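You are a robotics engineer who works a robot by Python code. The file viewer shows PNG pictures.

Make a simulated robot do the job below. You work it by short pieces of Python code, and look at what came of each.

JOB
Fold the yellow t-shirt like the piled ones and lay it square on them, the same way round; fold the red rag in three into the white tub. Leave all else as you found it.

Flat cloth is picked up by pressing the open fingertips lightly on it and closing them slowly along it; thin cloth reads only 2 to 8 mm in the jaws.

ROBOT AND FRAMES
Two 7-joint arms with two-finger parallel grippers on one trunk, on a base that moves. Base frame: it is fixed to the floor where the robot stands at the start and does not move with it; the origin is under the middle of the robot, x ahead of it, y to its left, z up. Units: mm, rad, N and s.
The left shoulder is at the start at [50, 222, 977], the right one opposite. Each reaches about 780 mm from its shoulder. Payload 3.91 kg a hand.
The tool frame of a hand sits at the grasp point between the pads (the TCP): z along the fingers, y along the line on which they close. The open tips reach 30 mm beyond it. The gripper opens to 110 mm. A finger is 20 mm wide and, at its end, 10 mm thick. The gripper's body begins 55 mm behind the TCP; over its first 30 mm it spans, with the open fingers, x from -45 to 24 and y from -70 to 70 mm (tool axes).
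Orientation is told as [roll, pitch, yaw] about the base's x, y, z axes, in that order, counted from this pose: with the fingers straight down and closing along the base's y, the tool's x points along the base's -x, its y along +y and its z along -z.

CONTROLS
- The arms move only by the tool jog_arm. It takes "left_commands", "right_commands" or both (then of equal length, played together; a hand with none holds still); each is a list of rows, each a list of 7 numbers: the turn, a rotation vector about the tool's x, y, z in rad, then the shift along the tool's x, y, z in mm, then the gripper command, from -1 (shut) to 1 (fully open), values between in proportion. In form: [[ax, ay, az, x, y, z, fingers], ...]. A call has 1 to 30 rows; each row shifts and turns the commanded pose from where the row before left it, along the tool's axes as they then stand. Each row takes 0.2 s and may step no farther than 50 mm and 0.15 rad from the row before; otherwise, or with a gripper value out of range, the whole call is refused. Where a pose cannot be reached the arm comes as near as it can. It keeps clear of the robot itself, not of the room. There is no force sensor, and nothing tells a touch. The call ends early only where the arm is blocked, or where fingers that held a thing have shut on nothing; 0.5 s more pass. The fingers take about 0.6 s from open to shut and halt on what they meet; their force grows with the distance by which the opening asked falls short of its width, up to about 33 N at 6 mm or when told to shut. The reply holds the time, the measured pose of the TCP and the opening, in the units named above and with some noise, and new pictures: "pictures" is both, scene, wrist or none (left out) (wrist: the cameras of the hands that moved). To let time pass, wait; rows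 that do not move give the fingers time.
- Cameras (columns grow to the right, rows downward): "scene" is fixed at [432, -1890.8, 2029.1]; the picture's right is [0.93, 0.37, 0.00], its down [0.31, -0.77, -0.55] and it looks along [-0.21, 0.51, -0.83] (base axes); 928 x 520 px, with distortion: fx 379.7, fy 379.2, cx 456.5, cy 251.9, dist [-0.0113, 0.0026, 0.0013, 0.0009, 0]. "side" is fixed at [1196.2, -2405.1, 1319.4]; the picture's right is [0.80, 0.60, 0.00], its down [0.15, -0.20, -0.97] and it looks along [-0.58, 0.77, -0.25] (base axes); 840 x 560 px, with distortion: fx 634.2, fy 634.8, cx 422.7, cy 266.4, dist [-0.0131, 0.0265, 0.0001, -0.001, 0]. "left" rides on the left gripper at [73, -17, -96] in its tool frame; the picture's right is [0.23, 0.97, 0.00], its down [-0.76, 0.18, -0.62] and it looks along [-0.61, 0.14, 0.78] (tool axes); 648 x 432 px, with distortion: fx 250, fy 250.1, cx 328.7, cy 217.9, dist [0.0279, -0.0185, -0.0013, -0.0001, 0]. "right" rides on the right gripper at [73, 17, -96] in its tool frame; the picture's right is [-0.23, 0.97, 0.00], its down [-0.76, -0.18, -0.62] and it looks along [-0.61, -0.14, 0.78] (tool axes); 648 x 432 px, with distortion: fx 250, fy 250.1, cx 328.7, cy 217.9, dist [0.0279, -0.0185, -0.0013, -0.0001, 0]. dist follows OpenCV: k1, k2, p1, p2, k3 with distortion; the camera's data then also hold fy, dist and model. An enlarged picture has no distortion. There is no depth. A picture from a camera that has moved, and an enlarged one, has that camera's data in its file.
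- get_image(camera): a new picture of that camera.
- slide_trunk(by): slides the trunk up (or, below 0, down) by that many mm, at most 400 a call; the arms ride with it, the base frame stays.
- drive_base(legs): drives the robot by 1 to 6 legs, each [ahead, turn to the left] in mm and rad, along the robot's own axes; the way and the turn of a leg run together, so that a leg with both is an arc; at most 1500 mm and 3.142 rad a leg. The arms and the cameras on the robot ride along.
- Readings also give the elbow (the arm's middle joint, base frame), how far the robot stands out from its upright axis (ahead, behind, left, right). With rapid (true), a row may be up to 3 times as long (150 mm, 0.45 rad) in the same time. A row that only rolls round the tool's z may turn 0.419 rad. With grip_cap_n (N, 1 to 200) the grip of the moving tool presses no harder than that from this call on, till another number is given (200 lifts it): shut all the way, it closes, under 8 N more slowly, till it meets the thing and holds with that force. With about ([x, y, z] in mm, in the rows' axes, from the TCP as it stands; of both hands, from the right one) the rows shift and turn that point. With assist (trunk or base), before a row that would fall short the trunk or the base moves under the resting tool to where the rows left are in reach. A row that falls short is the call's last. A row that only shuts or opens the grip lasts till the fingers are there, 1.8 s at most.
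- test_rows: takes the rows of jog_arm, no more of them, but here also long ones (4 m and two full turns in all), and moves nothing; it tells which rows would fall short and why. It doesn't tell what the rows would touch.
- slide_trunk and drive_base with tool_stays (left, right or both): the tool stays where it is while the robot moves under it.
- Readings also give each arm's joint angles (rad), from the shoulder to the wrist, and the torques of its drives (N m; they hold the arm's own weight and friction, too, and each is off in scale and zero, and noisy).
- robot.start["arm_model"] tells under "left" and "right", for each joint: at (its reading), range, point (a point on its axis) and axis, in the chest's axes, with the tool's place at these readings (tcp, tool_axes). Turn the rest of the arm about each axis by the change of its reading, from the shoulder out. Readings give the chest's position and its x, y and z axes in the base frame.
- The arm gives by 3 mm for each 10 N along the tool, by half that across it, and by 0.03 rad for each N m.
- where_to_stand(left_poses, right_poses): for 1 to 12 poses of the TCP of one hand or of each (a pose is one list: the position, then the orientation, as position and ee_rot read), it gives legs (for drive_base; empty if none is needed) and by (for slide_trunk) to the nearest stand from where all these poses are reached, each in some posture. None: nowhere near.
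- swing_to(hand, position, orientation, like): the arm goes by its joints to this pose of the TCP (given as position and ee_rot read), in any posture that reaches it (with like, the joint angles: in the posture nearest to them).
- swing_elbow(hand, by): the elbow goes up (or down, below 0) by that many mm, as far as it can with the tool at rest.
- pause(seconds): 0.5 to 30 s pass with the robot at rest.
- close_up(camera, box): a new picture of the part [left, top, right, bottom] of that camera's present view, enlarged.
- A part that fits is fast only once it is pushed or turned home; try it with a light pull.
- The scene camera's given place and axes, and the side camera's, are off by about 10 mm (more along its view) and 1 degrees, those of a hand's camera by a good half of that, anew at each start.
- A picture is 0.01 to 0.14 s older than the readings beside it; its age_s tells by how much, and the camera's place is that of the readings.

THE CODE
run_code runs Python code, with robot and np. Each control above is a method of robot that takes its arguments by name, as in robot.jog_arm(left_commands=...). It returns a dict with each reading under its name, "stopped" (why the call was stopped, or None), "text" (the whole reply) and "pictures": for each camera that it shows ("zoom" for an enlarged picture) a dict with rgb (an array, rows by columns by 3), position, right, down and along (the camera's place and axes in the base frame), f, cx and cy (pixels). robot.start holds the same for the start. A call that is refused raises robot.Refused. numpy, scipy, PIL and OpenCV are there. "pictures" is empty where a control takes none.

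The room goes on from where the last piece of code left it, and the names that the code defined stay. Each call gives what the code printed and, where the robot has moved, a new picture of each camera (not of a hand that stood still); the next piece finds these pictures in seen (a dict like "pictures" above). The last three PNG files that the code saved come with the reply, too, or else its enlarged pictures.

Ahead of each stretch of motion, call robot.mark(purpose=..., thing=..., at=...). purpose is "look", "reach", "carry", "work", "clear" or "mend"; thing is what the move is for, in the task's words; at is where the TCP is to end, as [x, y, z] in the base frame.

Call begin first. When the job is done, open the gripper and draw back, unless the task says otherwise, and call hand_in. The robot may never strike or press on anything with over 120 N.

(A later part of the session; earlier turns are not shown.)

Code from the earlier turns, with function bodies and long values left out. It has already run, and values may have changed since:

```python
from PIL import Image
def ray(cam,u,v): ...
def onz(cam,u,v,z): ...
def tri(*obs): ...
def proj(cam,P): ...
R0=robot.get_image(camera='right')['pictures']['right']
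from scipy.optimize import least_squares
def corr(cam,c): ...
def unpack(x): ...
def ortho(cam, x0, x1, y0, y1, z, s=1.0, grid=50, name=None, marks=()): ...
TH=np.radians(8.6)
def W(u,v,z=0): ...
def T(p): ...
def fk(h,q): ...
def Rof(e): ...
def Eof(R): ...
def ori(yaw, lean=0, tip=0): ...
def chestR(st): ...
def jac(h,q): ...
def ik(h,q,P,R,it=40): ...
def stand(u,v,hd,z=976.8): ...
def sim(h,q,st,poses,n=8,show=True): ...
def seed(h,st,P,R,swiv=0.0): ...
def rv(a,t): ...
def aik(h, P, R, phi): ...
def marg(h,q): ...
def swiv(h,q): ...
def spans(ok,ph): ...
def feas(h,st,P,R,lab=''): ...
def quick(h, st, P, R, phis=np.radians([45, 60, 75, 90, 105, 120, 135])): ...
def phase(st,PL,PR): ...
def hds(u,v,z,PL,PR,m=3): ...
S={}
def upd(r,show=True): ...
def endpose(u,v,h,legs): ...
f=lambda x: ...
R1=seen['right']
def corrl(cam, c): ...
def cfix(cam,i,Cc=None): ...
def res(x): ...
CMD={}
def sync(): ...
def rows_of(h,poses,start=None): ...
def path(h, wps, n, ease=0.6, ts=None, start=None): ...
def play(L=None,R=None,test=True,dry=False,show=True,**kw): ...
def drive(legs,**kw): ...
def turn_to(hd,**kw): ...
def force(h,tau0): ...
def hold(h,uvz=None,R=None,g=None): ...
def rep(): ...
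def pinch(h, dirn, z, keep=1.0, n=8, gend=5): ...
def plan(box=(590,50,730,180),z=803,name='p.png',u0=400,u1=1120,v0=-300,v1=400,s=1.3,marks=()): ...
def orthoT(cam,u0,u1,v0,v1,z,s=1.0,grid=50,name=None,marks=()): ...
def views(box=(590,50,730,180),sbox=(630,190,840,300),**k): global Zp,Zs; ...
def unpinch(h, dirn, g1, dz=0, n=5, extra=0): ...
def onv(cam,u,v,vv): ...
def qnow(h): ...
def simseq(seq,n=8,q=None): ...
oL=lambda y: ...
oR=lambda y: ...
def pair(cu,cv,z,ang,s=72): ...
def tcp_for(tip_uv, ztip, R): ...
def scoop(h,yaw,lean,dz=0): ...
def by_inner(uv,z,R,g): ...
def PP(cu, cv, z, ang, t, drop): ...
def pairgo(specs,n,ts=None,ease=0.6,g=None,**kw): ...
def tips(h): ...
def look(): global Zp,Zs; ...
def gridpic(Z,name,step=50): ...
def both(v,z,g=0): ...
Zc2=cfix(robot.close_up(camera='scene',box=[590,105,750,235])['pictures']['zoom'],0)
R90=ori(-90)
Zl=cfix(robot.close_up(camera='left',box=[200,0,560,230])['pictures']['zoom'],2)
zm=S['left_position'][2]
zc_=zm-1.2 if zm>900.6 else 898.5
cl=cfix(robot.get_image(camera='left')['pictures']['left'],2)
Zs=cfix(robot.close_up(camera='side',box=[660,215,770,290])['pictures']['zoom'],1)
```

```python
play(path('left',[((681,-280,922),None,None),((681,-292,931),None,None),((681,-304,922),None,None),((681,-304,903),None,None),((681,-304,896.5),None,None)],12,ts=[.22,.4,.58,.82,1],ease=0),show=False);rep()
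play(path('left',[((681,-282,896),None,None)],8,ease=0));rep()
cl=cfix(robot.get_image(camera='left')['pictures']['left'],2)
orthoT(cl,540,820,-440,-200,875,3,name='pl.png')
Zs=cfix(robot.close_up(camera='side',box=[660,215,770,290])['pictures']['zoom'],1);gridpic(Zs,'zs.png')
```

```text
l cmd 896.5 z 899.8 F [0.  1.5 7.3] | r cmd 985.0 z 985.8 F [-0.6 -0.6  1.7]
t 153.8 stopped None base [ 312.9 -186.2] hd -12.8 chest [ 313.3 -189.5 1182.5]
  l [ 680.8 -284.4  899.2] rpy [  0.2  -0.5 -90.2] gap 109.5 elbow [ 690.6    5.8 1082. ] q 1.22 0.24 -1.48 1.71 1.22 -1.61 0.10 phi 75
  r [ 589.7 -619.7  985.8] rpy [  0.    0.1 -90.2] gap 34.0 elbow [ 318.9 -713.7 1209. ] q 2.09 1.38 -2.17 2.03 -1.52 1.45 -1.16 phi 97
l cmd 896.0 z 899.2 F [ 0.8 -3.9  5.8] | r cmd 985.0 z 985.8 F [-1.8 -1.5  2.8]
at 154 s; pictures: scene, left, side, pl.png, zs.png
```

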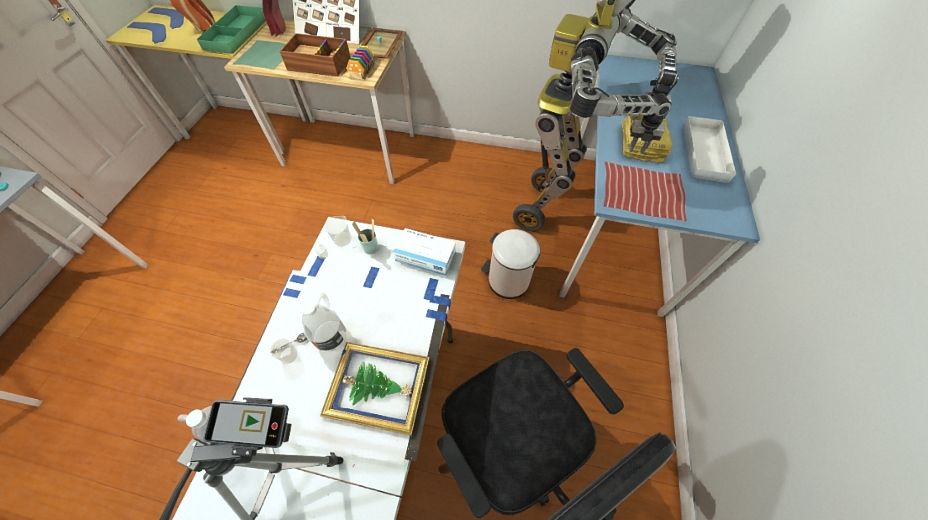

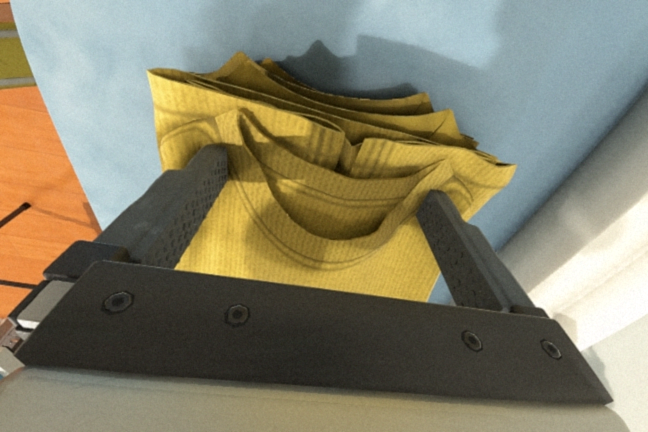

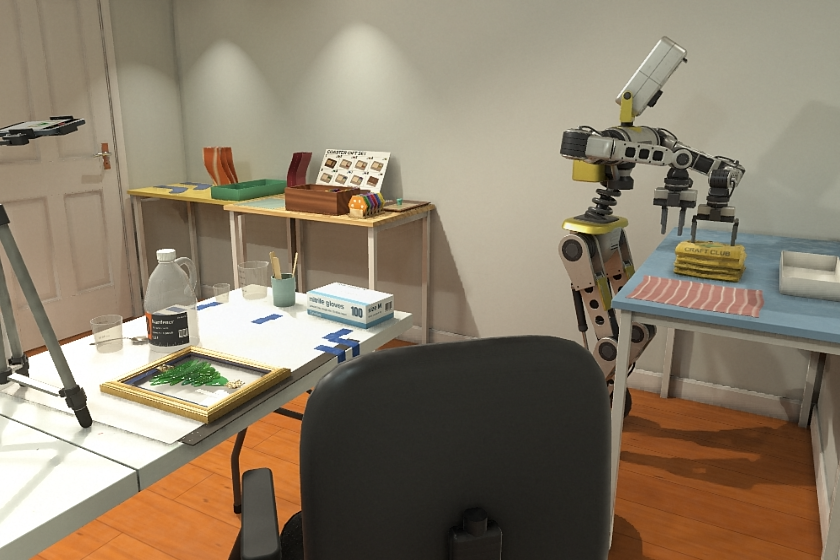

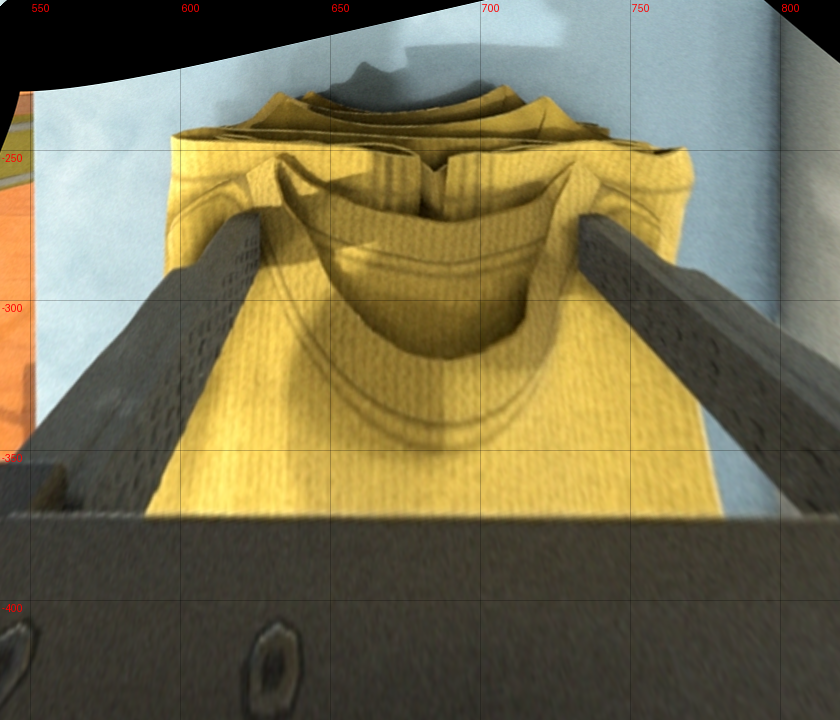

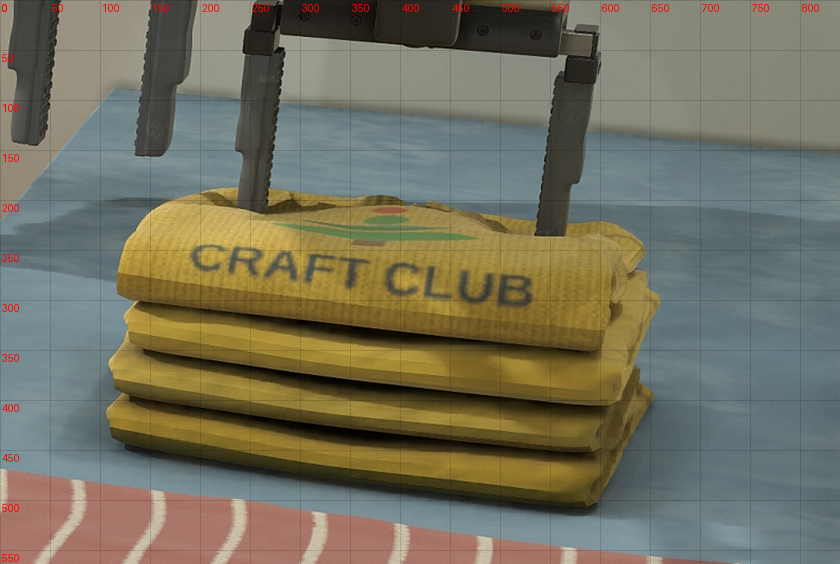

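```python
play(path('left',[((681,-277,896),None,None)],3,ease=0),show=False)
robot.mark(purpose='clear',thing='yellow t-shirt',at=W(675,-300,990).tolist())
play(path('left',[((681,-278,904),None,None),((681,-278,945),None,None),((675,-300,990),None,34)],10,ts=[.2,.58,1],ease=0.3))
cl=cfix(robot.get_image(camera='left')['pictures']['left'],2)
orthoT(cl,540,820,-540,-200,882,2.5,name='pl.png')
Zs=cfix(robot.close_up(camera='side',box=[660,215,770,290])['pictures']['zoom'],1);gridpic(Zs,'zs.png')
Zb_=cfix(robot.close_up(camera='scene',box=[460,170,620,310])['pictures']['zoom'],0);gridpic(Zb_,'z.png')
```

```text
t 157.1 stopped None base [ 312.9 -186.2] hd -12.8 chest [ 313.5 -189.3 1181.6]
  l [ 675.  -299.9  990.6] rpy [  0.2  -0.2 -90.1] gap 34.0 elbow [ 702.5  -16.2 1133. ] q 1.40 0.17 -1.39 1.72 1.42 -1.74 0.17 phi 77
  r [ 589.8 -619.6  985.5] rpy [  0.    0.  -90.2] gap 34.0 elbow [ 318.9 -713.7 1208. ] q 2.09 1.38 -2.17 2.04 -1.52 1.45 -1.16 phi 97
at 157 s; pictures: scene, left, side, pl.png, zs.png, z.png
```

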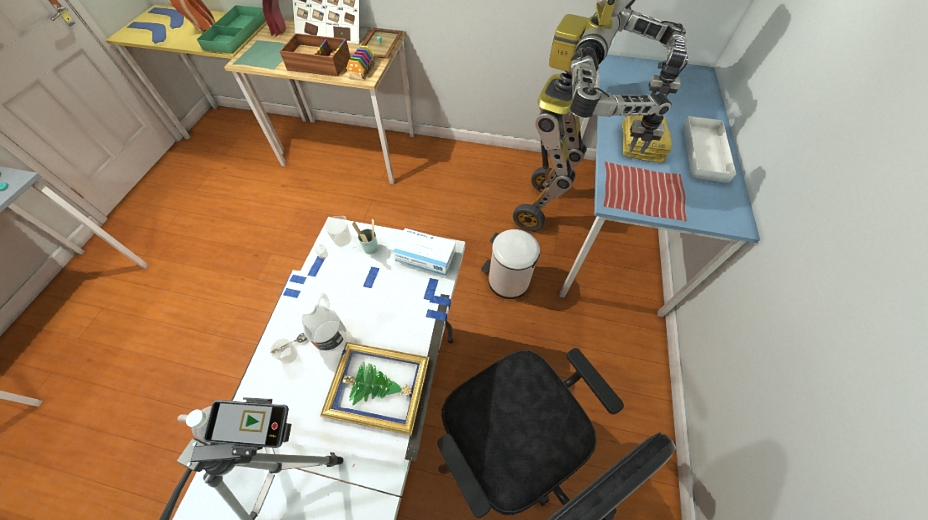

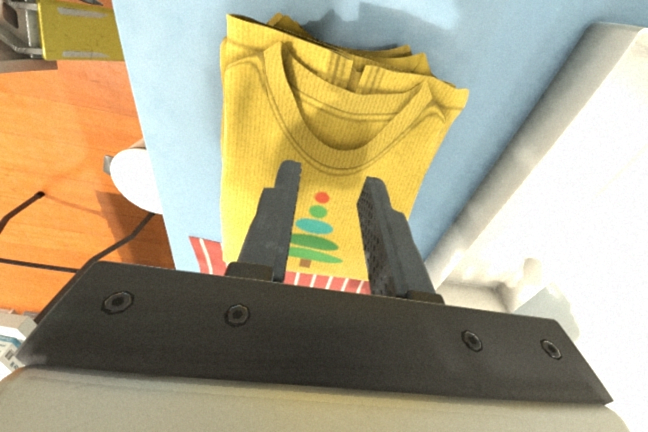

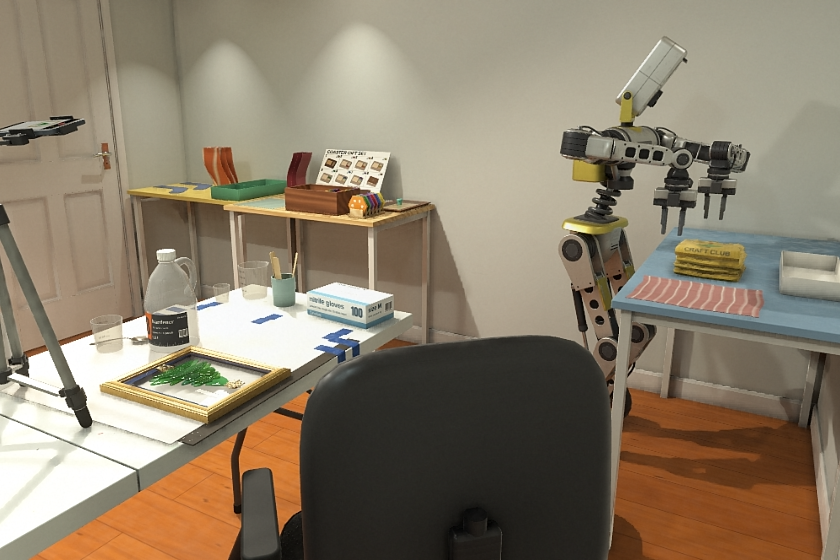

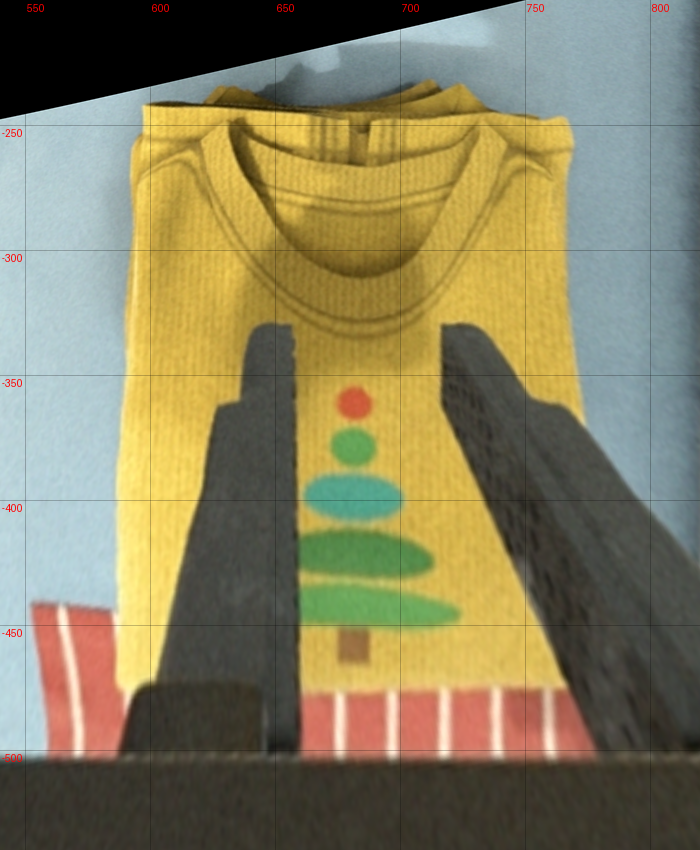

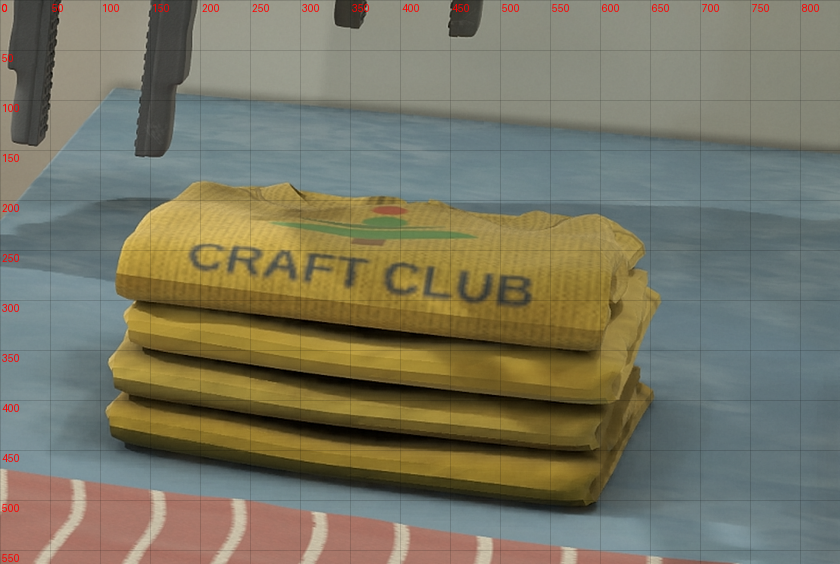

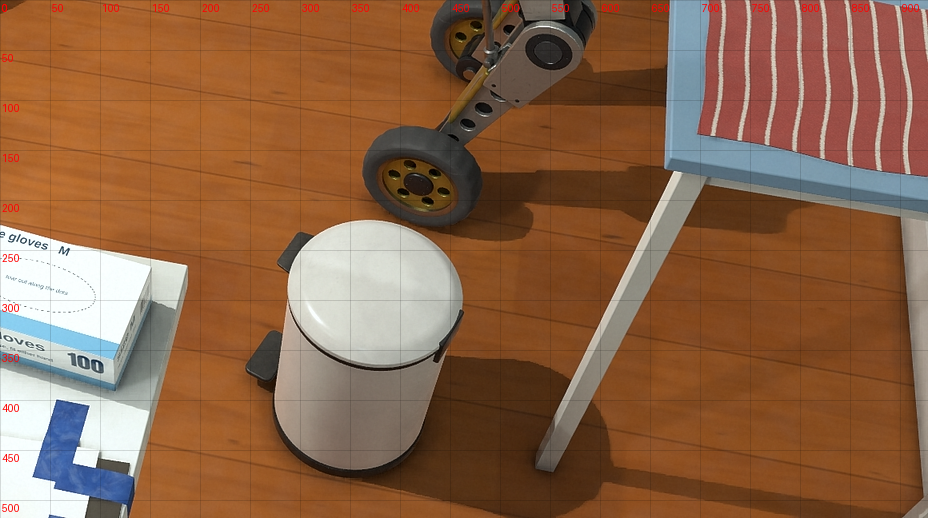

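```python
p,e=tri((Zb_,375,290),(cfix(R1,3),281,121),(cfix(R0,3),74,105));print('bin top',T(p),e)
print('rim',[T(onz(Zb_,u,v,p[2]-15))[:2] for u,v in[(287,290),(370,220),(463,300),(380,368)]])
print('foot',[T(onz(Zb_,u,v,3))[:2] for u,v in[(273,400),(290,445),(350,478),(400,462)]])
print('wheel',T(onz(Zb_,418,186,100)))
for stn in((345,-385,-18),(340,-400,-20),(335,-385,-22),(350,-400,-15)):
  for zc in(1120,1181):
    st=stand(*stn,zc);o=[]
    for P in((535,-557,832),(620,-557,905),(705,-557,845),(815,-560,832),(645,-560,845),(675,-565,832)):o.append(quick('left',st,W(*P),ori(0)))
    for P in((535,-783,832),(620,-783,905),(705,-783,845),(818,-787,832),(645,-787,845),(675,-785,832)):o.append(quick('right',st,W(*P),ori(0)))
    print(stn,zc,o)
for stn in((400,-390,0),(390,-390,-3),(380,-390,-6),(345,-385,-5),(345,-385,0)):
  for zc in(1080,1181):
    st=stand(*stn,zc);print(stn,zc,[quick('left',st,W(964,-243,z),ori(0)) for z in(836,950)],[quick('right',st,W(964,-483,z),ori(0)) for z in(836,950)])
```

```text
bin top [ 189.3 -779.7  348.8] [7.0, 2.7, 7.9]
rim [array([  72. , -799.5]), array([ 171.7, -647.5]), array([ 322.8, -760.6]), array([ 221.6, -900.3])]
foot [array([  73.2, -796.4]), array([ 114.9, -872.4]), array([ 218.2, -909.4]), array([ 292.2, -863.5])]
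wheel [ 246.5 -377.3  100. ]
(345, -385, -18) 1120 [4, 5, 7, 7, 6, 7, 6, 5, 6, 7, 6, 6]
(345, -385, -18) 1181 [4, 5, 7, 7, 6, 6, 7, 6, 7, 7, 7, 7]
(340, -400, -20) 1120 [4, 5, 6, 7, 6, 7, 6, 5, 6, 7, 6, 6]
(340, -400, -20) 1181 [5, 6, 7, 7, 7, 7, 7, 6, 7, 7, 7, 7]
(335, -385, -22) 1120 [5, 5, 7, 7, 6, 7, 6, 5, 7, 7, 6, 7]
(335, -385, -22) 1181 [5, 6, 7, 7, 7, 7, 7, 6, 7, 7, 7, 7]
(350, -400, -15) 1120 [3, 5, 7, 7, 6, 7, 6, 5, 6, 7, 6, 6]
(350, -400, -15) 1181 [4, 5, 7, 7, 6, 6, 7, 6, 7, 7, 7, 7]
(400, -390, 0) 1080 [7, 5] [7, 6]
(400, -390, 0) 1181 [7, 7] [7, 7]
(390, -390, -3) 1080 [7, 5] [7, 6]
(390, -390, -3) 1181 [7, 7] [7, 7]
(380, -390, -6) 1080 [7, 5] [7, 0]
(380, -390, -6) 1181 [7, 7] [0, 7]
(345, -385, -5) 1080 [7, 6] [0, 0]
(345, -385, -5) 1181 [0, 7] [0, 0]
(345, -385, 0) 1080 [0, 0] [0, 0]
(345, -385, 0) 1181 [0, 0] [0, 0]
at 157 s; pictures: none, as the robot has not moved
```

```python
from scipy.optimize import minimize
cu=T(S['chest position']);h0=S['robot x, y, heading'][2]-TH
print('white table corner',T(onz(Zb_,188,266,740)))
def trace(legs,u,v,h,n=10):
    out=[]
    for a,t in legs:
        for s in np.linspace(0,1,n+1)[1:]:out.append(endpose(u,v,h,[(a*s,t*s)]))
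        u,v,h=out[-1]
    return np.array(out)
def clear(tr):
    u,v,h=tr.T;tb=466-(u+50*np.cos(h)+228*np.abs(np.sin(h)))
    dx=(197-u)*np.cos(h)+(-778-v)*np.sin(h);dy=-(197-u)*np.sin(h)+(-778-v)*np.cos(h)
    bn=np.hypot(np.maximum(np.maximum(-290-dx,dx-120),0),np.maximum(np.abs(dy)-230,0))-130-45
    return np.r_[tb,bn]
goal=np.array([336,-382,np.radians(-20)]);best=None
for x0 in([-200,.8,0,-1.0,250,0],[-120,-.8,150,-.3,150,1.],[-150,.6,60,-1.2,200,.4]):
    sc=np.array([100,1]*3)
    f=lambda y:sum(np.hypot(a,250*t) for a,t in (y*sc).reshape(3,2))/100
    r_=minimize(f,np.array(x0)/sc,method='SLSQP',constraints=[{'type':'eq','fun':lambda y:(trace((y*sc).reshape(3,2),cu[0],cu[1],h0)[-1]-goal)*[.01,.01,2]},{'type':'ineq','fun':lambda y:clear(trace((y*sc).reshape(3,2),cu[0],cu[1],h0))/100}])
    lg=(r_.x*sc).reshape(3,2);print(r_.success,round(r_.fun,2),[(round(a),round(np.degrees(t))) for a,t in lg],trace(lg,cu[0],cu[1],h0)[9::10,:2])
    if r_.success and(best is None or r_.fun<best[0]):best=(r_.fun,lg)
```

```text
white table corner [  -24.2 -1066.4   740. ]
True 7.98 [(-190, -30), (149, -39), (204, 62)] [[ 147.6 -101.6]
 [ 214.6 -231. ]
 [ 336.  -382. ]]
True 7.98 [(-190, -30), (149, -39), (204, 62)] [[ 147.6 -101.6]
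 [ 214.6 -231. ]
 [ 336.  -382. ]]
True 7.98 [(-190, -30), (149, -39), (204, 62)] [[ 147.7 -101.5]
 [ 214.6 -231. ]
 [ 336.  -382. ]]
at 157 s; pictures: none, as the robot has not moved
```

```python
robot.mark(purpose='reach',thing='red rag',at=W(527,-670,832).tolist())
drive([[-200,np.radians(-30)],[150,np.radians(-39)]])
cu=T(S['chest position']);h0=S['robot x, y, heading'][2]-TH
f=lambda y:np.r_[(trace([y*[100,1]],cu[0],cu[1],h0)[-1]-[330,-384,np.radians(-20)])*[1,.6,200]]
y=least_squares(f,[2,1.0]).x*[100,1];tr=trace([y],cu[0],cu[1],h0);print(y[0],np.degrees(y[1]),tr[-1,:2],np.degrees(tr[-1,2]),'clear',clear(tr).min())
if clear(tr).min()>-3:drive([[float(y[0]),float(y[1])]])
```

```text
t 160.9 stopped None base [ 206.2 -229.9] hd -82.4 chest [ 208.1 -230.  1181.6]
  l [ 228.6 -606.7  990.4] rpy [   0.2   -0.2 -160. ] gap 34.0 elbow [ 504.6 -535.5 1133. ] q 1.39 0.17 -1.39 1.73 1.42 -1.74 0.17 phi 77
  r [-101.2 -637.8  985.1] rpy [   0.     0.1 -160.1] gap 34.0 elbow [-282.3 -415.5 1208. ] q 2.09 1.38 -2.17 2.03 -1.52 1.45 -1.16 phi 97
205.6581078638796 62.28629088471622 [ 330.6 -382.6] -20.110673128133808 clear -3.035472134522962
at 161 s; pictures: scene, right, left, side
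```

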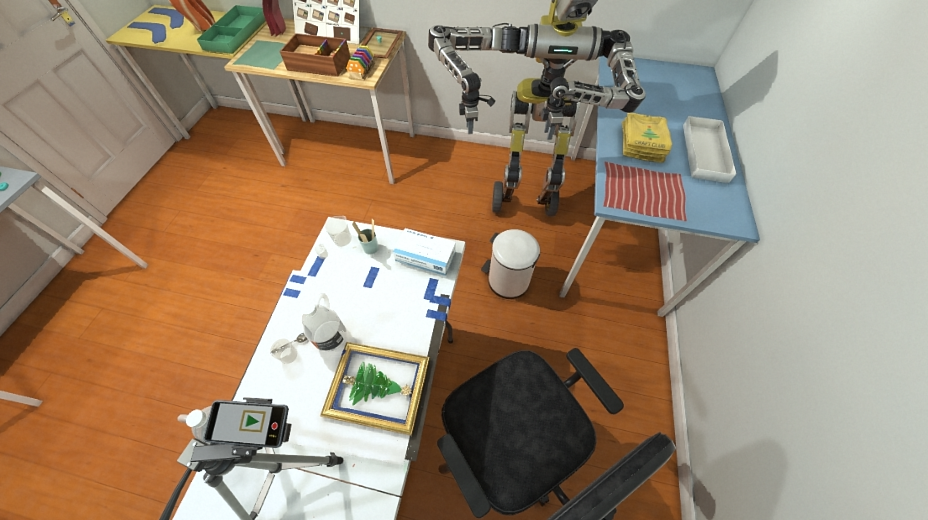

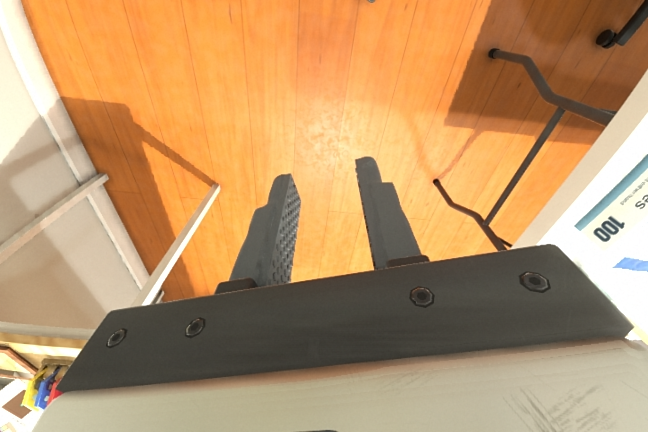

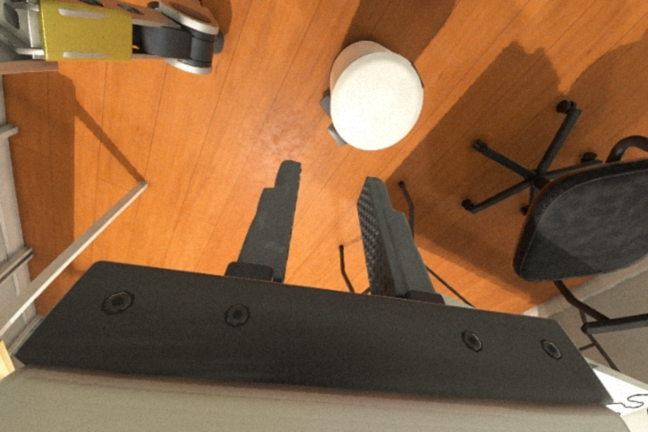

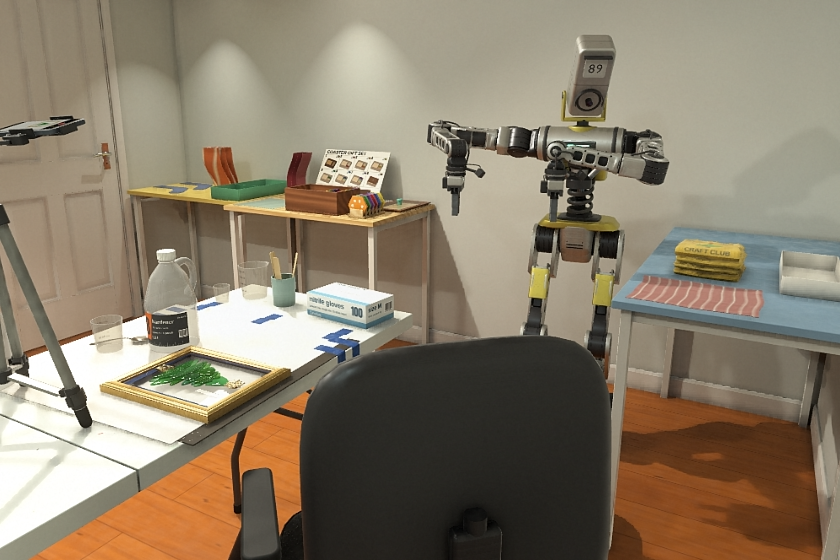

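```python
sc=np.array([100,1,100,1]);goal=np.array([332,-384,np.radians(-20)])
r_=minimize(lambda y:np.sum(((trace((y*sc).reshape(2,2),cu[0],cu[1],h0)[-1]-goal)*[.1,.1,30])**2)+0.05*(y[1]-y[3])**2+0.05*(y[0]-y[2])**2,[1,.55,1,.55],method='SLSQP',constraints=[{'type':'ineq','fun':lambda y:(clear(trace((y*sc).reshape(2,2),cu[0],cu[1],h0))-3)/100}])
lg=(r_.x*sc).reshape(2,2);tr=trace(lg,cu[0],cu[1],h0);print([(round(a),round(np.degrees(t))) for a,t in lg],tr[-1,:2],np.degrees(tr[-1,2]),clear(tr).min())
if clear(tr).min()>0 and np.linalg.norm(tr[-1,:2]-goal[:2])<20:
    drive(lg.tolist())
    cl=cfix(robot.get_image(camera='left')['pictures']['left'],2);cr=cfix(robot.get_image(camera='right')['pictures']['right'],3)
    orthoT(cl,470,880,-850,-480,802,2,name='pl.png');orthoT(cr,470,880,-850,-480,802,2,name='pr.png');orthoT(Zc2,470,880,-850,-480,802,2,name='p.png')
```

```text
[(86, 30), (118, 32)] [ 334.9 -377.6] -20.061879232332984 2.999998578282657
t 168.6 stopped stopped in leg 2: the robot was blocked (the scanner: something stands in the base's way); the commanded pose is now the measured one base [ 329.2 -375.9] hd -22.0 chest [ 329.5 -376.  1181.6]
  l [ 667.9 -543.4  990.6] rpy [  0.1  -0.2 -99.4] gap 34.0 elbow [ 741.3 -267.9 1133. ] q 1.39 0.17 -1.39 1.72 1.42 -1.74 0.17 phi 77
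  r [ 532.6 -846.2  984.9] rpy [  0.    0.1 -99.5] gap 34.0 elbow [ 250.1 -894.4 1208. ] q 2.09 1.38 -2.17 2.03 -1.52 1.45 -1.17 phi 97
at 169 s; pictures: scene, right, left, side, pl.png, pr.png, p.png
```

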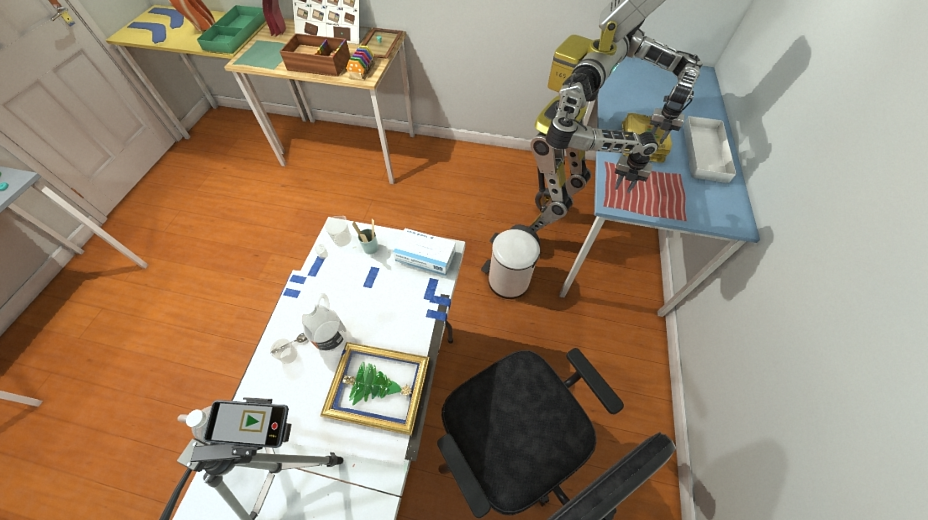

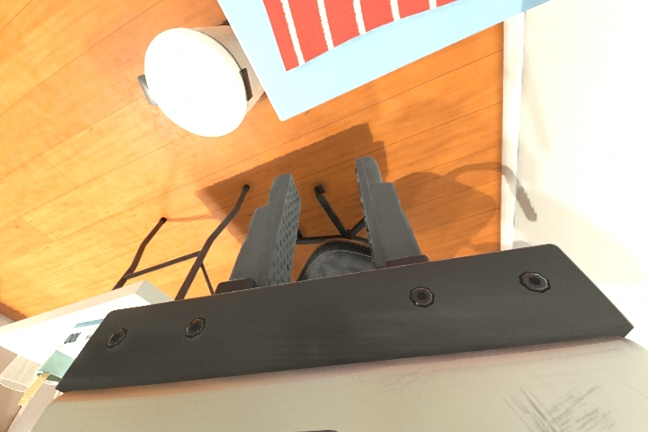

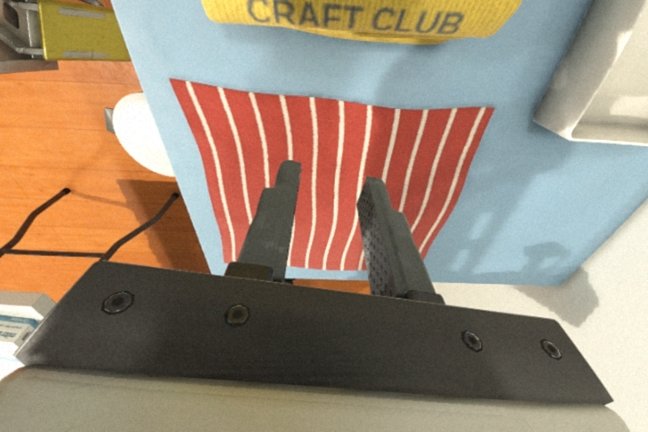

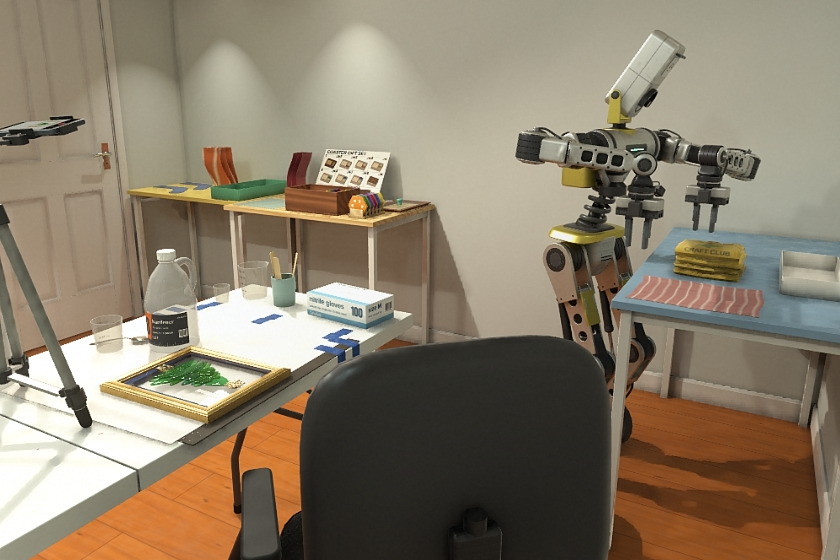

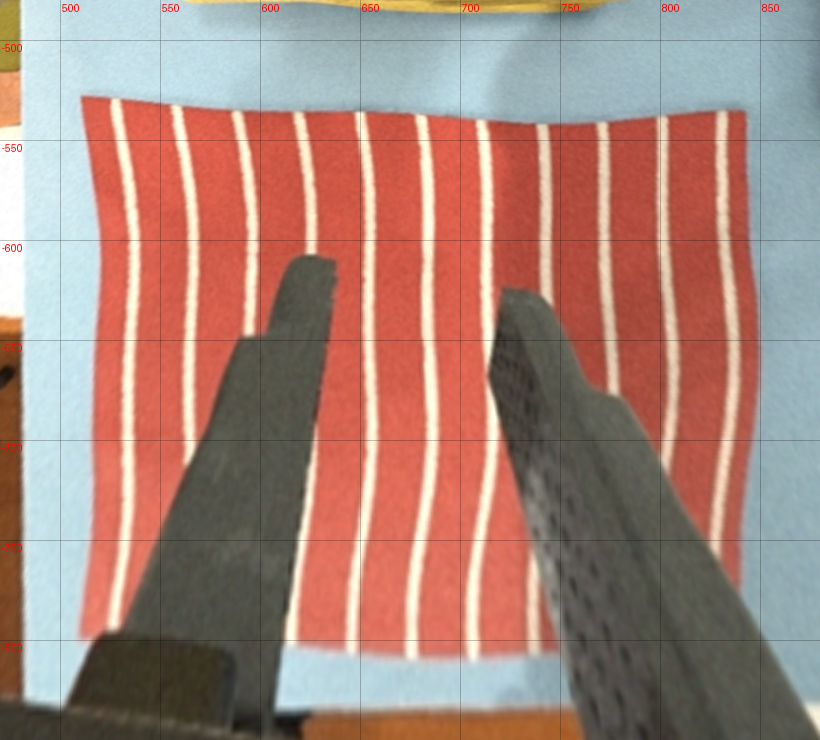

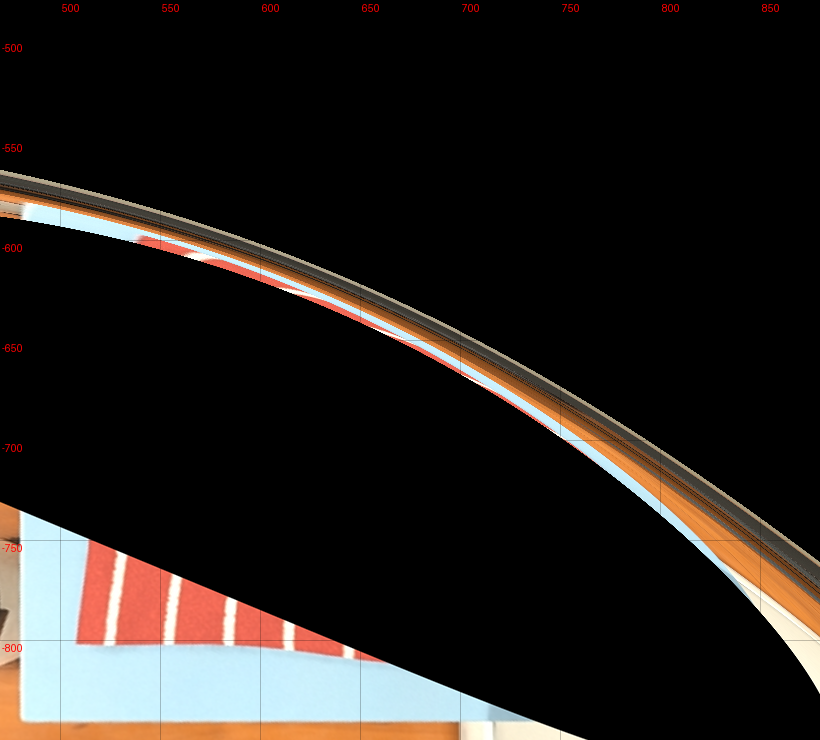

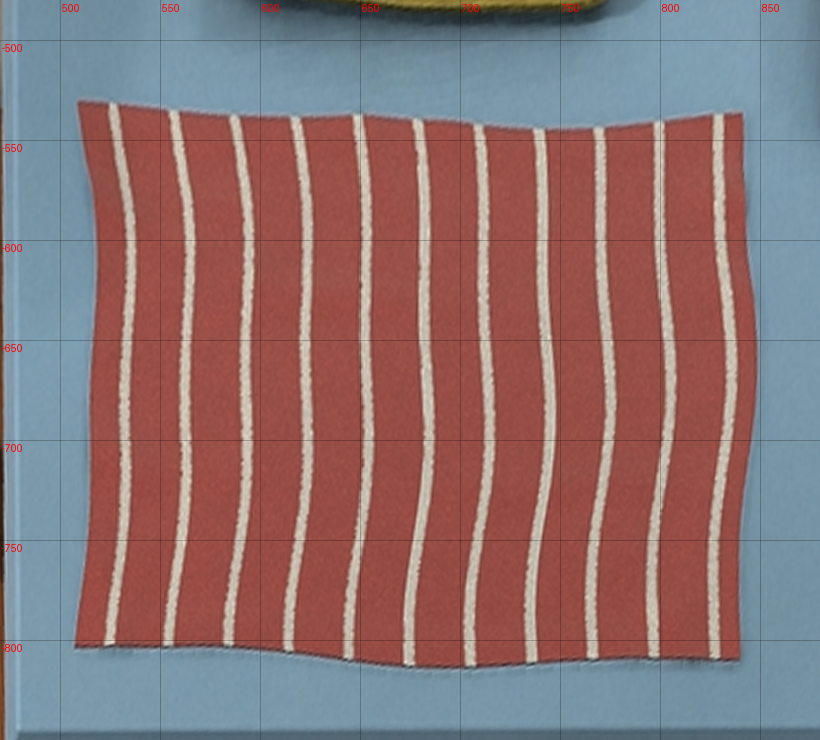

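```python
def two(uL,uR,z,t=0,vL=-555,vR=-784):
    R=ori(-90,0,t);return tcp_for((uL,vL),z,R),R,tcp_for((uR,vR),z,R),R
cu=T(S['chest position'])
for hd,dz in((-12,-60),):
    simseq([((cu[0],cu[1],hd,cu[2]+dz),(690,-500,930),R90,(600,-830,925),R90),(None,*two(828,826,802,2.5)),(None,*two(736,734,880)),(None,*two(660,658,812)),(None,*two(640,640,880)),(None,*two(526,524,802,-2.5)),(None,*two(620,620,880)),(None,*two(700,700,816)),
      (None,*two(640,640,805,-3)),(None,*two(760,760,1000,-10)),(None,*two(1005,1005,990,-35,-249,-478)),(None,*two(1005,1005,890,-35,-249,-478)),(None,*two(940,940,815,-20,-249,-478))])
```

```text
hd -12 l [ 690. -500.  930.] err 0 margin 0.26 j6 q 1.40 0.11 -1.39 1.66 1.41 -1.74 0.16 elbow [ 715. -216. 1074.] maxv -216 phi 77
hd -12 r [ 600. -830.  925.] err 0 margin 0.40 j3 q 2.10 1.45 -2.17 2.00 -1.54 1.49 -1.25 elbow [ 321. -901. 1139.] maxv -896 phi 95
hd -12 l [ 829.3 -555.   832. ] err 0 margin 0.14 j2 q 1.33 -0.26 -1.46 0.56 1.34 -1.49 -0.54 elbow [ 674. -319. 1057.] maxv -221 phi 77
hd -12 r [ 827.3 -784.   832. ] err 0 margin 0.37 j3 q 1.60 0.53 -2.09 0.91 -1.22 1.24 -1.48 elbow [ 564. -791. 1120.] maxv -791 phi 117
hd -12 l [ 736. -555.  910.] err 0 margin 0.20 j2 q 1.40 -0.07 -1.42 1.26 1.36 -1.67 -0.05 elbow [ 702. -269. 1076.] maxv -269 phi 77
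hd -12 r [ 734. -784.  910.] err 0 margin 0.41 j3 q 1.93 0.91 -2.16 1.58 -1.35 1.28 -1.21 elbow [ 468. -863. 1179.] maxv -804 phi 111
hd -12 l [ 660. -555.  842.] err 0 margin 0.33 j2 q 1.26 -0.07 -1.54 1.47 1.26 -1.59 0.17 elbow [ 691. -268. 1032.] maxv -266 phi 76
hd -12 r [ 658. -784.  842.] err 0 margin 0.30 j3 q 1.88 1.11 -2.27 1.86 -1.55 1.13 -1.09 elbow [ 418. -888. 1154.] maxv -867 phi 111
hd -12 l [ 640. -555.  910.] err 0 margin 0.29 j6 q 1.36 -0.09 -1.44 1.57 1.36 -1.72 0.27 elbow [ 697. -274. 1062.] maxv -268 phi 75
hd -12 r [ 640. -784.  910.] err 0 margin 0.30 j3 q 2.06 1.22 -2.22 1.97 -1.49 1.34 -1.10 elbow [ 381. -895. 1166.] maxv -889 phi 104
hd -12 l [ 524.7 -555.   832. ] err 0 margin 0.18 j2 q 1.19 -0.22 -1.67 1.74 1.17 -1.65 0.61 elbow [ 666. -308. 1014.] maxv -277 phi 74
hd -12 r [ 522.7 -784.   832. ] err 0 margin 0.19 j3 q 1.98 1.68 -2.37 2.30 -1.89 1.27 -1.10 elbow [ 259. -892. 1101.] maxv -892 phi 98
hd -12 l [ 620. -555.  910.] err 0 margin 0.20 j2 q 1.35 -0.11 -1.44 1.62 1.35 -1.73 0.33 elbow [ 695. -279. 1059.] maxv -279 phi 75
hd -12 r [ 620. -784.  910.] err 0 margin 0.21 j3 q 2.09 1.29 -2.24 2.04 -1.52 1.36 -1.08 elbow [ 361. -898. 1159.] maxv -896 phi 102
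hd -12 l [ 700. -555.  846.] err 0 margin 0.30 j6 q 1.28 -0.06 -1.52 1.35 1.28 -1.58 0.05 elbow [ 694. -266. 1039.] maxv -266 phi 77
hd -12 r [ 700. -784.  846.] err 0 margin 0.32 j3 q 1.85 0.98 -2.24 1.69 -1.46 1.12 -1.15 elbow [ 454. -873. 1158.] maxv -873 phi 114
hd -12 l [ 638.4 -555.   835. ] err 0 margin 0.31 j2 q 1.25 -0.09 -1.58 1.55 1.20 -1.60 0.27 elbow [ 688. -272. 1028.] maxv -266 phi 76
hd -12 r [ 638.4 -784.   835. ] err 0 margin 0.26 j3 q 1.90 1.20 -2.31 1.96 -1.65 1.08 -1.04 elbow [ 392. -895. 1148.] maxv -877 phi 110
hd -12 l [ 754.8 -555.  1029.5] err 0 margin 0.19 j6 q 1.63 -0.09 -1.32 1.26 1.38 -1.82 -0.04 elbow [ 702. -276. 1145.] maxv -270 phi 81
hd -12 r [ 754.8 -784.  1029.5] err 0 margin 0.29 j3 q 2.15 0.94 -2.07 1.58 -1.31 1.39 -1.22 elbow [ 444. -863. 1216.] maxv -863 phi 104
hd -12 l [ 987.8 -249.  1014.6] err 0 margin 0.20 j6 q 1.55 0.74 -1.38 1.46 1.05 -1.37 -0.64 elbow [ 691.  -35. 1121.] maxv -35 phi 82
hd -12 r [ 987.8 -478.  1014.6] err 0 margin 0.29 j2 q 1.81 -0.11 -1.96 0.71 -1.46 0.98 -0.90 elbow [ 624. -612. 1184.] maxv -612 phi 117
hd -12 l [ 987.8 -249.   914.6] err 0 margin 0.66 j6 q 1.38 0.75 -1.45 1.46 0.92 -1.19 -0.55 elbow [ 687.  -33. 1080.] maxv -32 phi 85
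hd -12 r [ 987.8 -478.   914.6] err 0 margin 0.27 j2 q 1.65 -0.13 -2.06 0.71 -1.56 0.82 -0.81 elbow [ 630. -610. 1135.] maxv -610 phi 118
hd -12 l [ 929.7 -249.   843.2] err 0 margin 0.75 j6 q 1.29 0.76 -1.47 1.49 1.08 -1.26 -0.57 elbow [ 681.  -30. 1059.] maxv -30 phi 86
hd -12 r [ 929.7 -478.   843.2] err 0 margin 0.28 j2 q 1.57 -0.09 -2.05 0.79 -1.47 0.96 -0.84 elbow [ 630. -620. 1111.] maxv -612 phi 116
at 169 s; pictures: none, as the robot has not moved
```

```python
robot.mark(purpose='reach',thing='red rag',at=W(828,-670,832).tolist())
turn_to(-12)
G0=32
uL,uR=842+2.5-G0/2,839.5+2.5-G0/2;vL,vR=-559,-786
def go2(specs,n,g=None,ts=None,ease=0.6,**kw):
    if ts is None:
        Ps=np.array([T(CMD['left'][0])]+[x[0] for x in specs]);d=np.cumsum(np.linalg.norm(np.diff(Ps,axis=0),axis=1)+1e-3);ts=d/d[-1]
    gs=g if isinstance(g,list) else [g]*len(specs)
    return play(path('left',[(x[0],x[1],a) for x,a in zip(specs,gs)],n,ease,ts),path('right',[(x[2],x[3],a) for x,a in zip(specs,gs)],n,ease,ts),**kw)
r=go2([two(770,740,950,1,-535,-795),two(uL,uR,895,2.5,vL,vR)],12,G0,ts=[.55,1])
if r:
    upd(robot.slide_trunk(by=-60));sync()
    cl=cfix(robot.get_image(camera='left')['pictures']['left'],2);cr=cfix(robot.get_image(camera='right')['pictures']['right'],3)
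    orthoT(cl,760,900,-620,-500,802,5,grid=10,name='pl.png');orthoT(cr,760,900,-850,-730,802,5,grid=10,name='pr.png')
```

```text
t 169.9 stopped None base [ 328.5 -376.8] hd -11.6 chest [ 329.6 -375.9 1181.6]
  l [ 692.3 -480.1  990.4] rpy [  0.1  -0.2 -89.2] gap 34.0 elbow [ 715.7 -196.2 1133. ] q 1.39 0.17 -1.39 1.72 1.42 -1.75 0.17 phi 77
  r [ 613.3 -802.4  984.7] rpy [  0.    0.  -89.2] gap 34.0 elbow [ 344.2 -900.6 1208. ] q 2.09 1.38 -2.16 2.03 -1.52 1.45 -1.17 phi 97
t 172.9 stopped None base [ 328.5 -376.8] hd -11.6 chest [ 329.5 -376.  1181. ]
  l [ 829.5 -558.8  924.6] rpy [ -2.4   0.  -90.1] gap 31.1 elbow [ 673.5 -321.3 1132. ] q 1.38 -0.28 -1.41 0.56 1.33 -1.55 -0.54 phi 76
  r [ 826.9 -785.6  924.6] rpy [ -2.2   0.2 -89.7] gap 31.1 elbow [ 557.4 -801.4 1195. ] q 1.66 0.58 -2.05 0.97 -1.25 1.31 -1.46 phi 114
t 174.3 stopped None base [ 328.5 -376.8] hd -11.6 chest [ 329.3 -375.9 1122.7]
  l [ 829.7 -558.7  866.4] rpy [ -2.4   0.  -90.1] gap 31.1 elbow [ 673.4 -322.3 1074. ] q 1.39 -0.28 -1.42 0.56 1.35 -1.55 -0.54 phi 76
  r [ 827.1 -785.8  866.1] rpy [ -2.6   0.1 -89.8] gap 31.1 elbow [ 558.7 -799.5 1136. ] q 1.66 0.58 -2.05 0.96 -1.24 1.31 -1.46 phi 114
at 174 s; pictures: scene, right, left, side, pl.png, pr.png
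```

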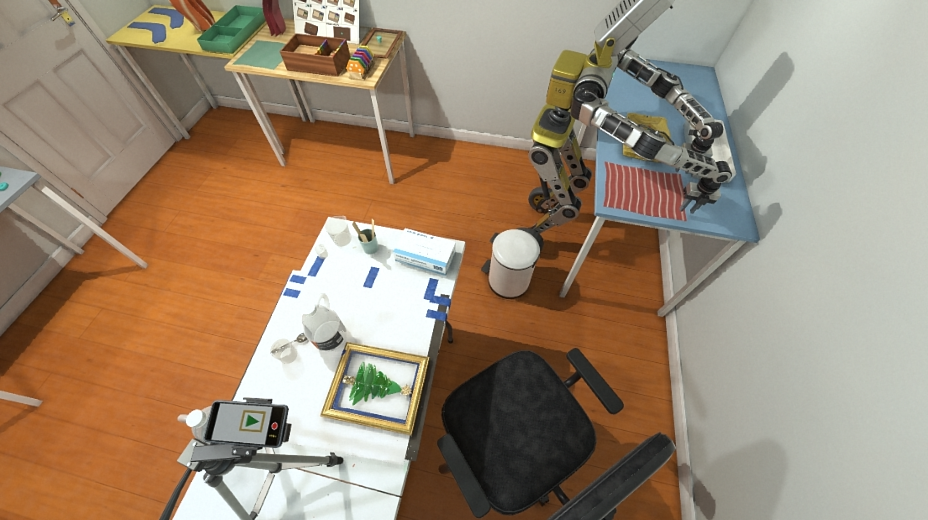

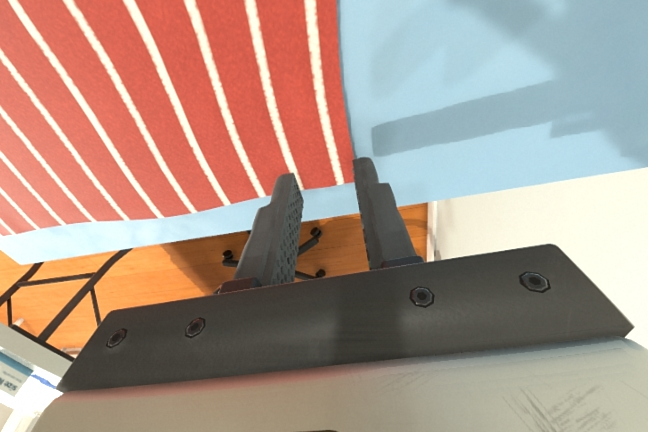

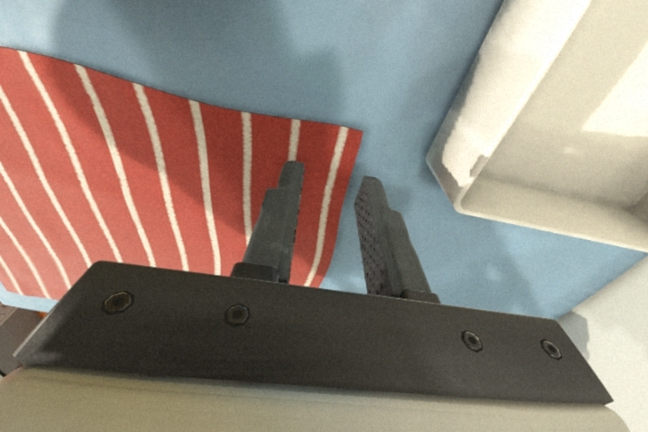

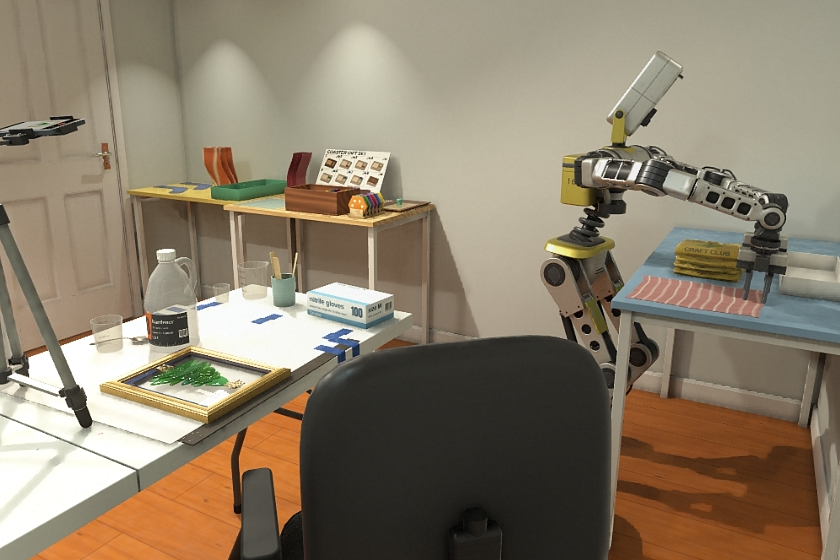

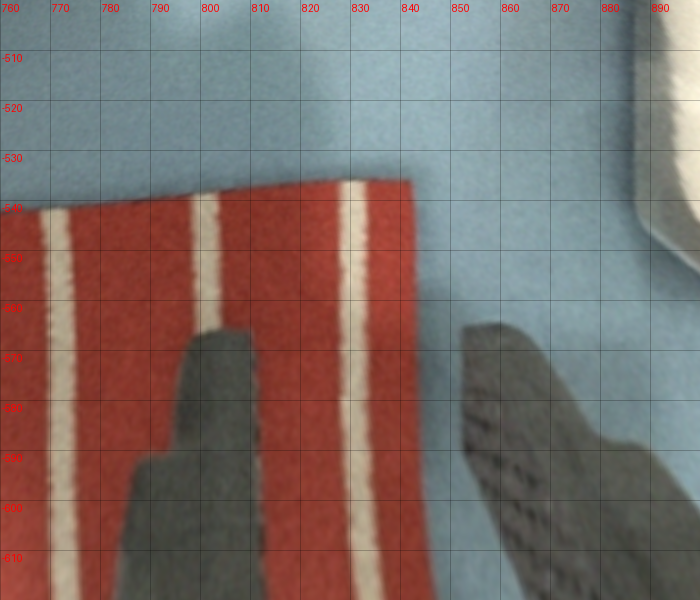

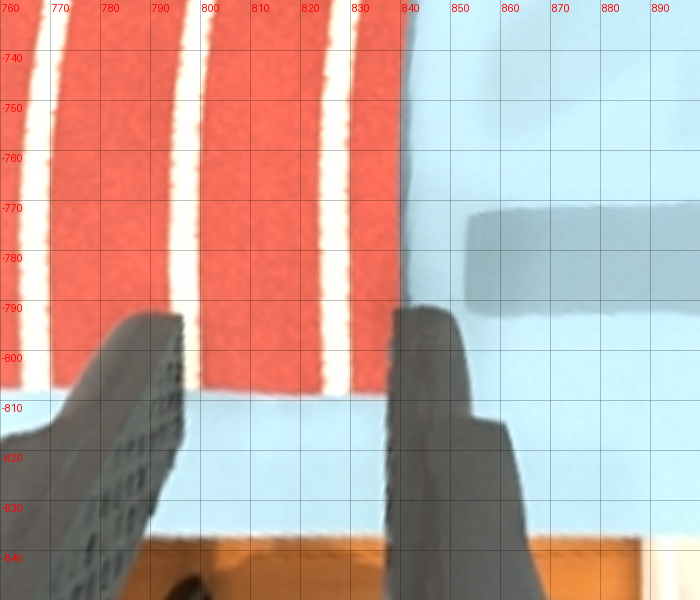

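```python
uL,uR=829.5,826.5
go2([two(uL,uR,806,2.5,vL,vR)],5,G0,show=False)
t0={h:np.array(S[h+'_joint torques']) for h in('left','right')}
go2([two(uL,uR,799.8,2.5,vL,vR)],2,G0,show=False);rep()
if all(830.8<S[h+'_position'][2]<834 for h in('left','right')):
    z=CMD['left'][0][2]
    play(pinch('left',[-1,0],z,n=6),pinch('right',[-1,0],z,n=6));rep()
Image.fromarray(robot.close_up(camera='right',box=[220,90,440,260])['pictures']['zoom']['rgb']).save('zr.png')
Image.fromarray(robot.close_up(camera='left',box=[220,90,440,260])['pictures']['zoom']['rgb']).save('zl.png')
```

```text
l cmd 829.8 z 831.1 F [1.  1.8 4.5] | r cmd 829.8 z 832.2 F [-2.9 -0.1  9.8]
t 178.8 stopped None base [ 328.5 -376.8] hd -11.6 chest [ 328.9 -375.6 1122.8]
  l [ 817.2 -559.6  831.3] rpy [ -2.3   0.2 -90. ] gap 2.2 elbow [ 670.7 -319.9 1054. ] q 1.31 -0.27 -1.44 0.60 1.30 -1.50 -0.51 phi 75
  r [ 815.2 -785.4  831.5] rpy [ -2.3   0.1 -90.2] gap 2.2 elbow [ 553.7 -805.9 1122. ] q 1.60 0.60 -2.06 1.01 -1.27 1.23 -1.43 phi 115
l cmd 829.8 z 831.3 F [1.2 1.3 5.2] | r cmd 829.8 z 831.5 F [-1.   0.3  8. ]
at 179 s; pictures: scene, right, left, side, zr.png, zl.png
```

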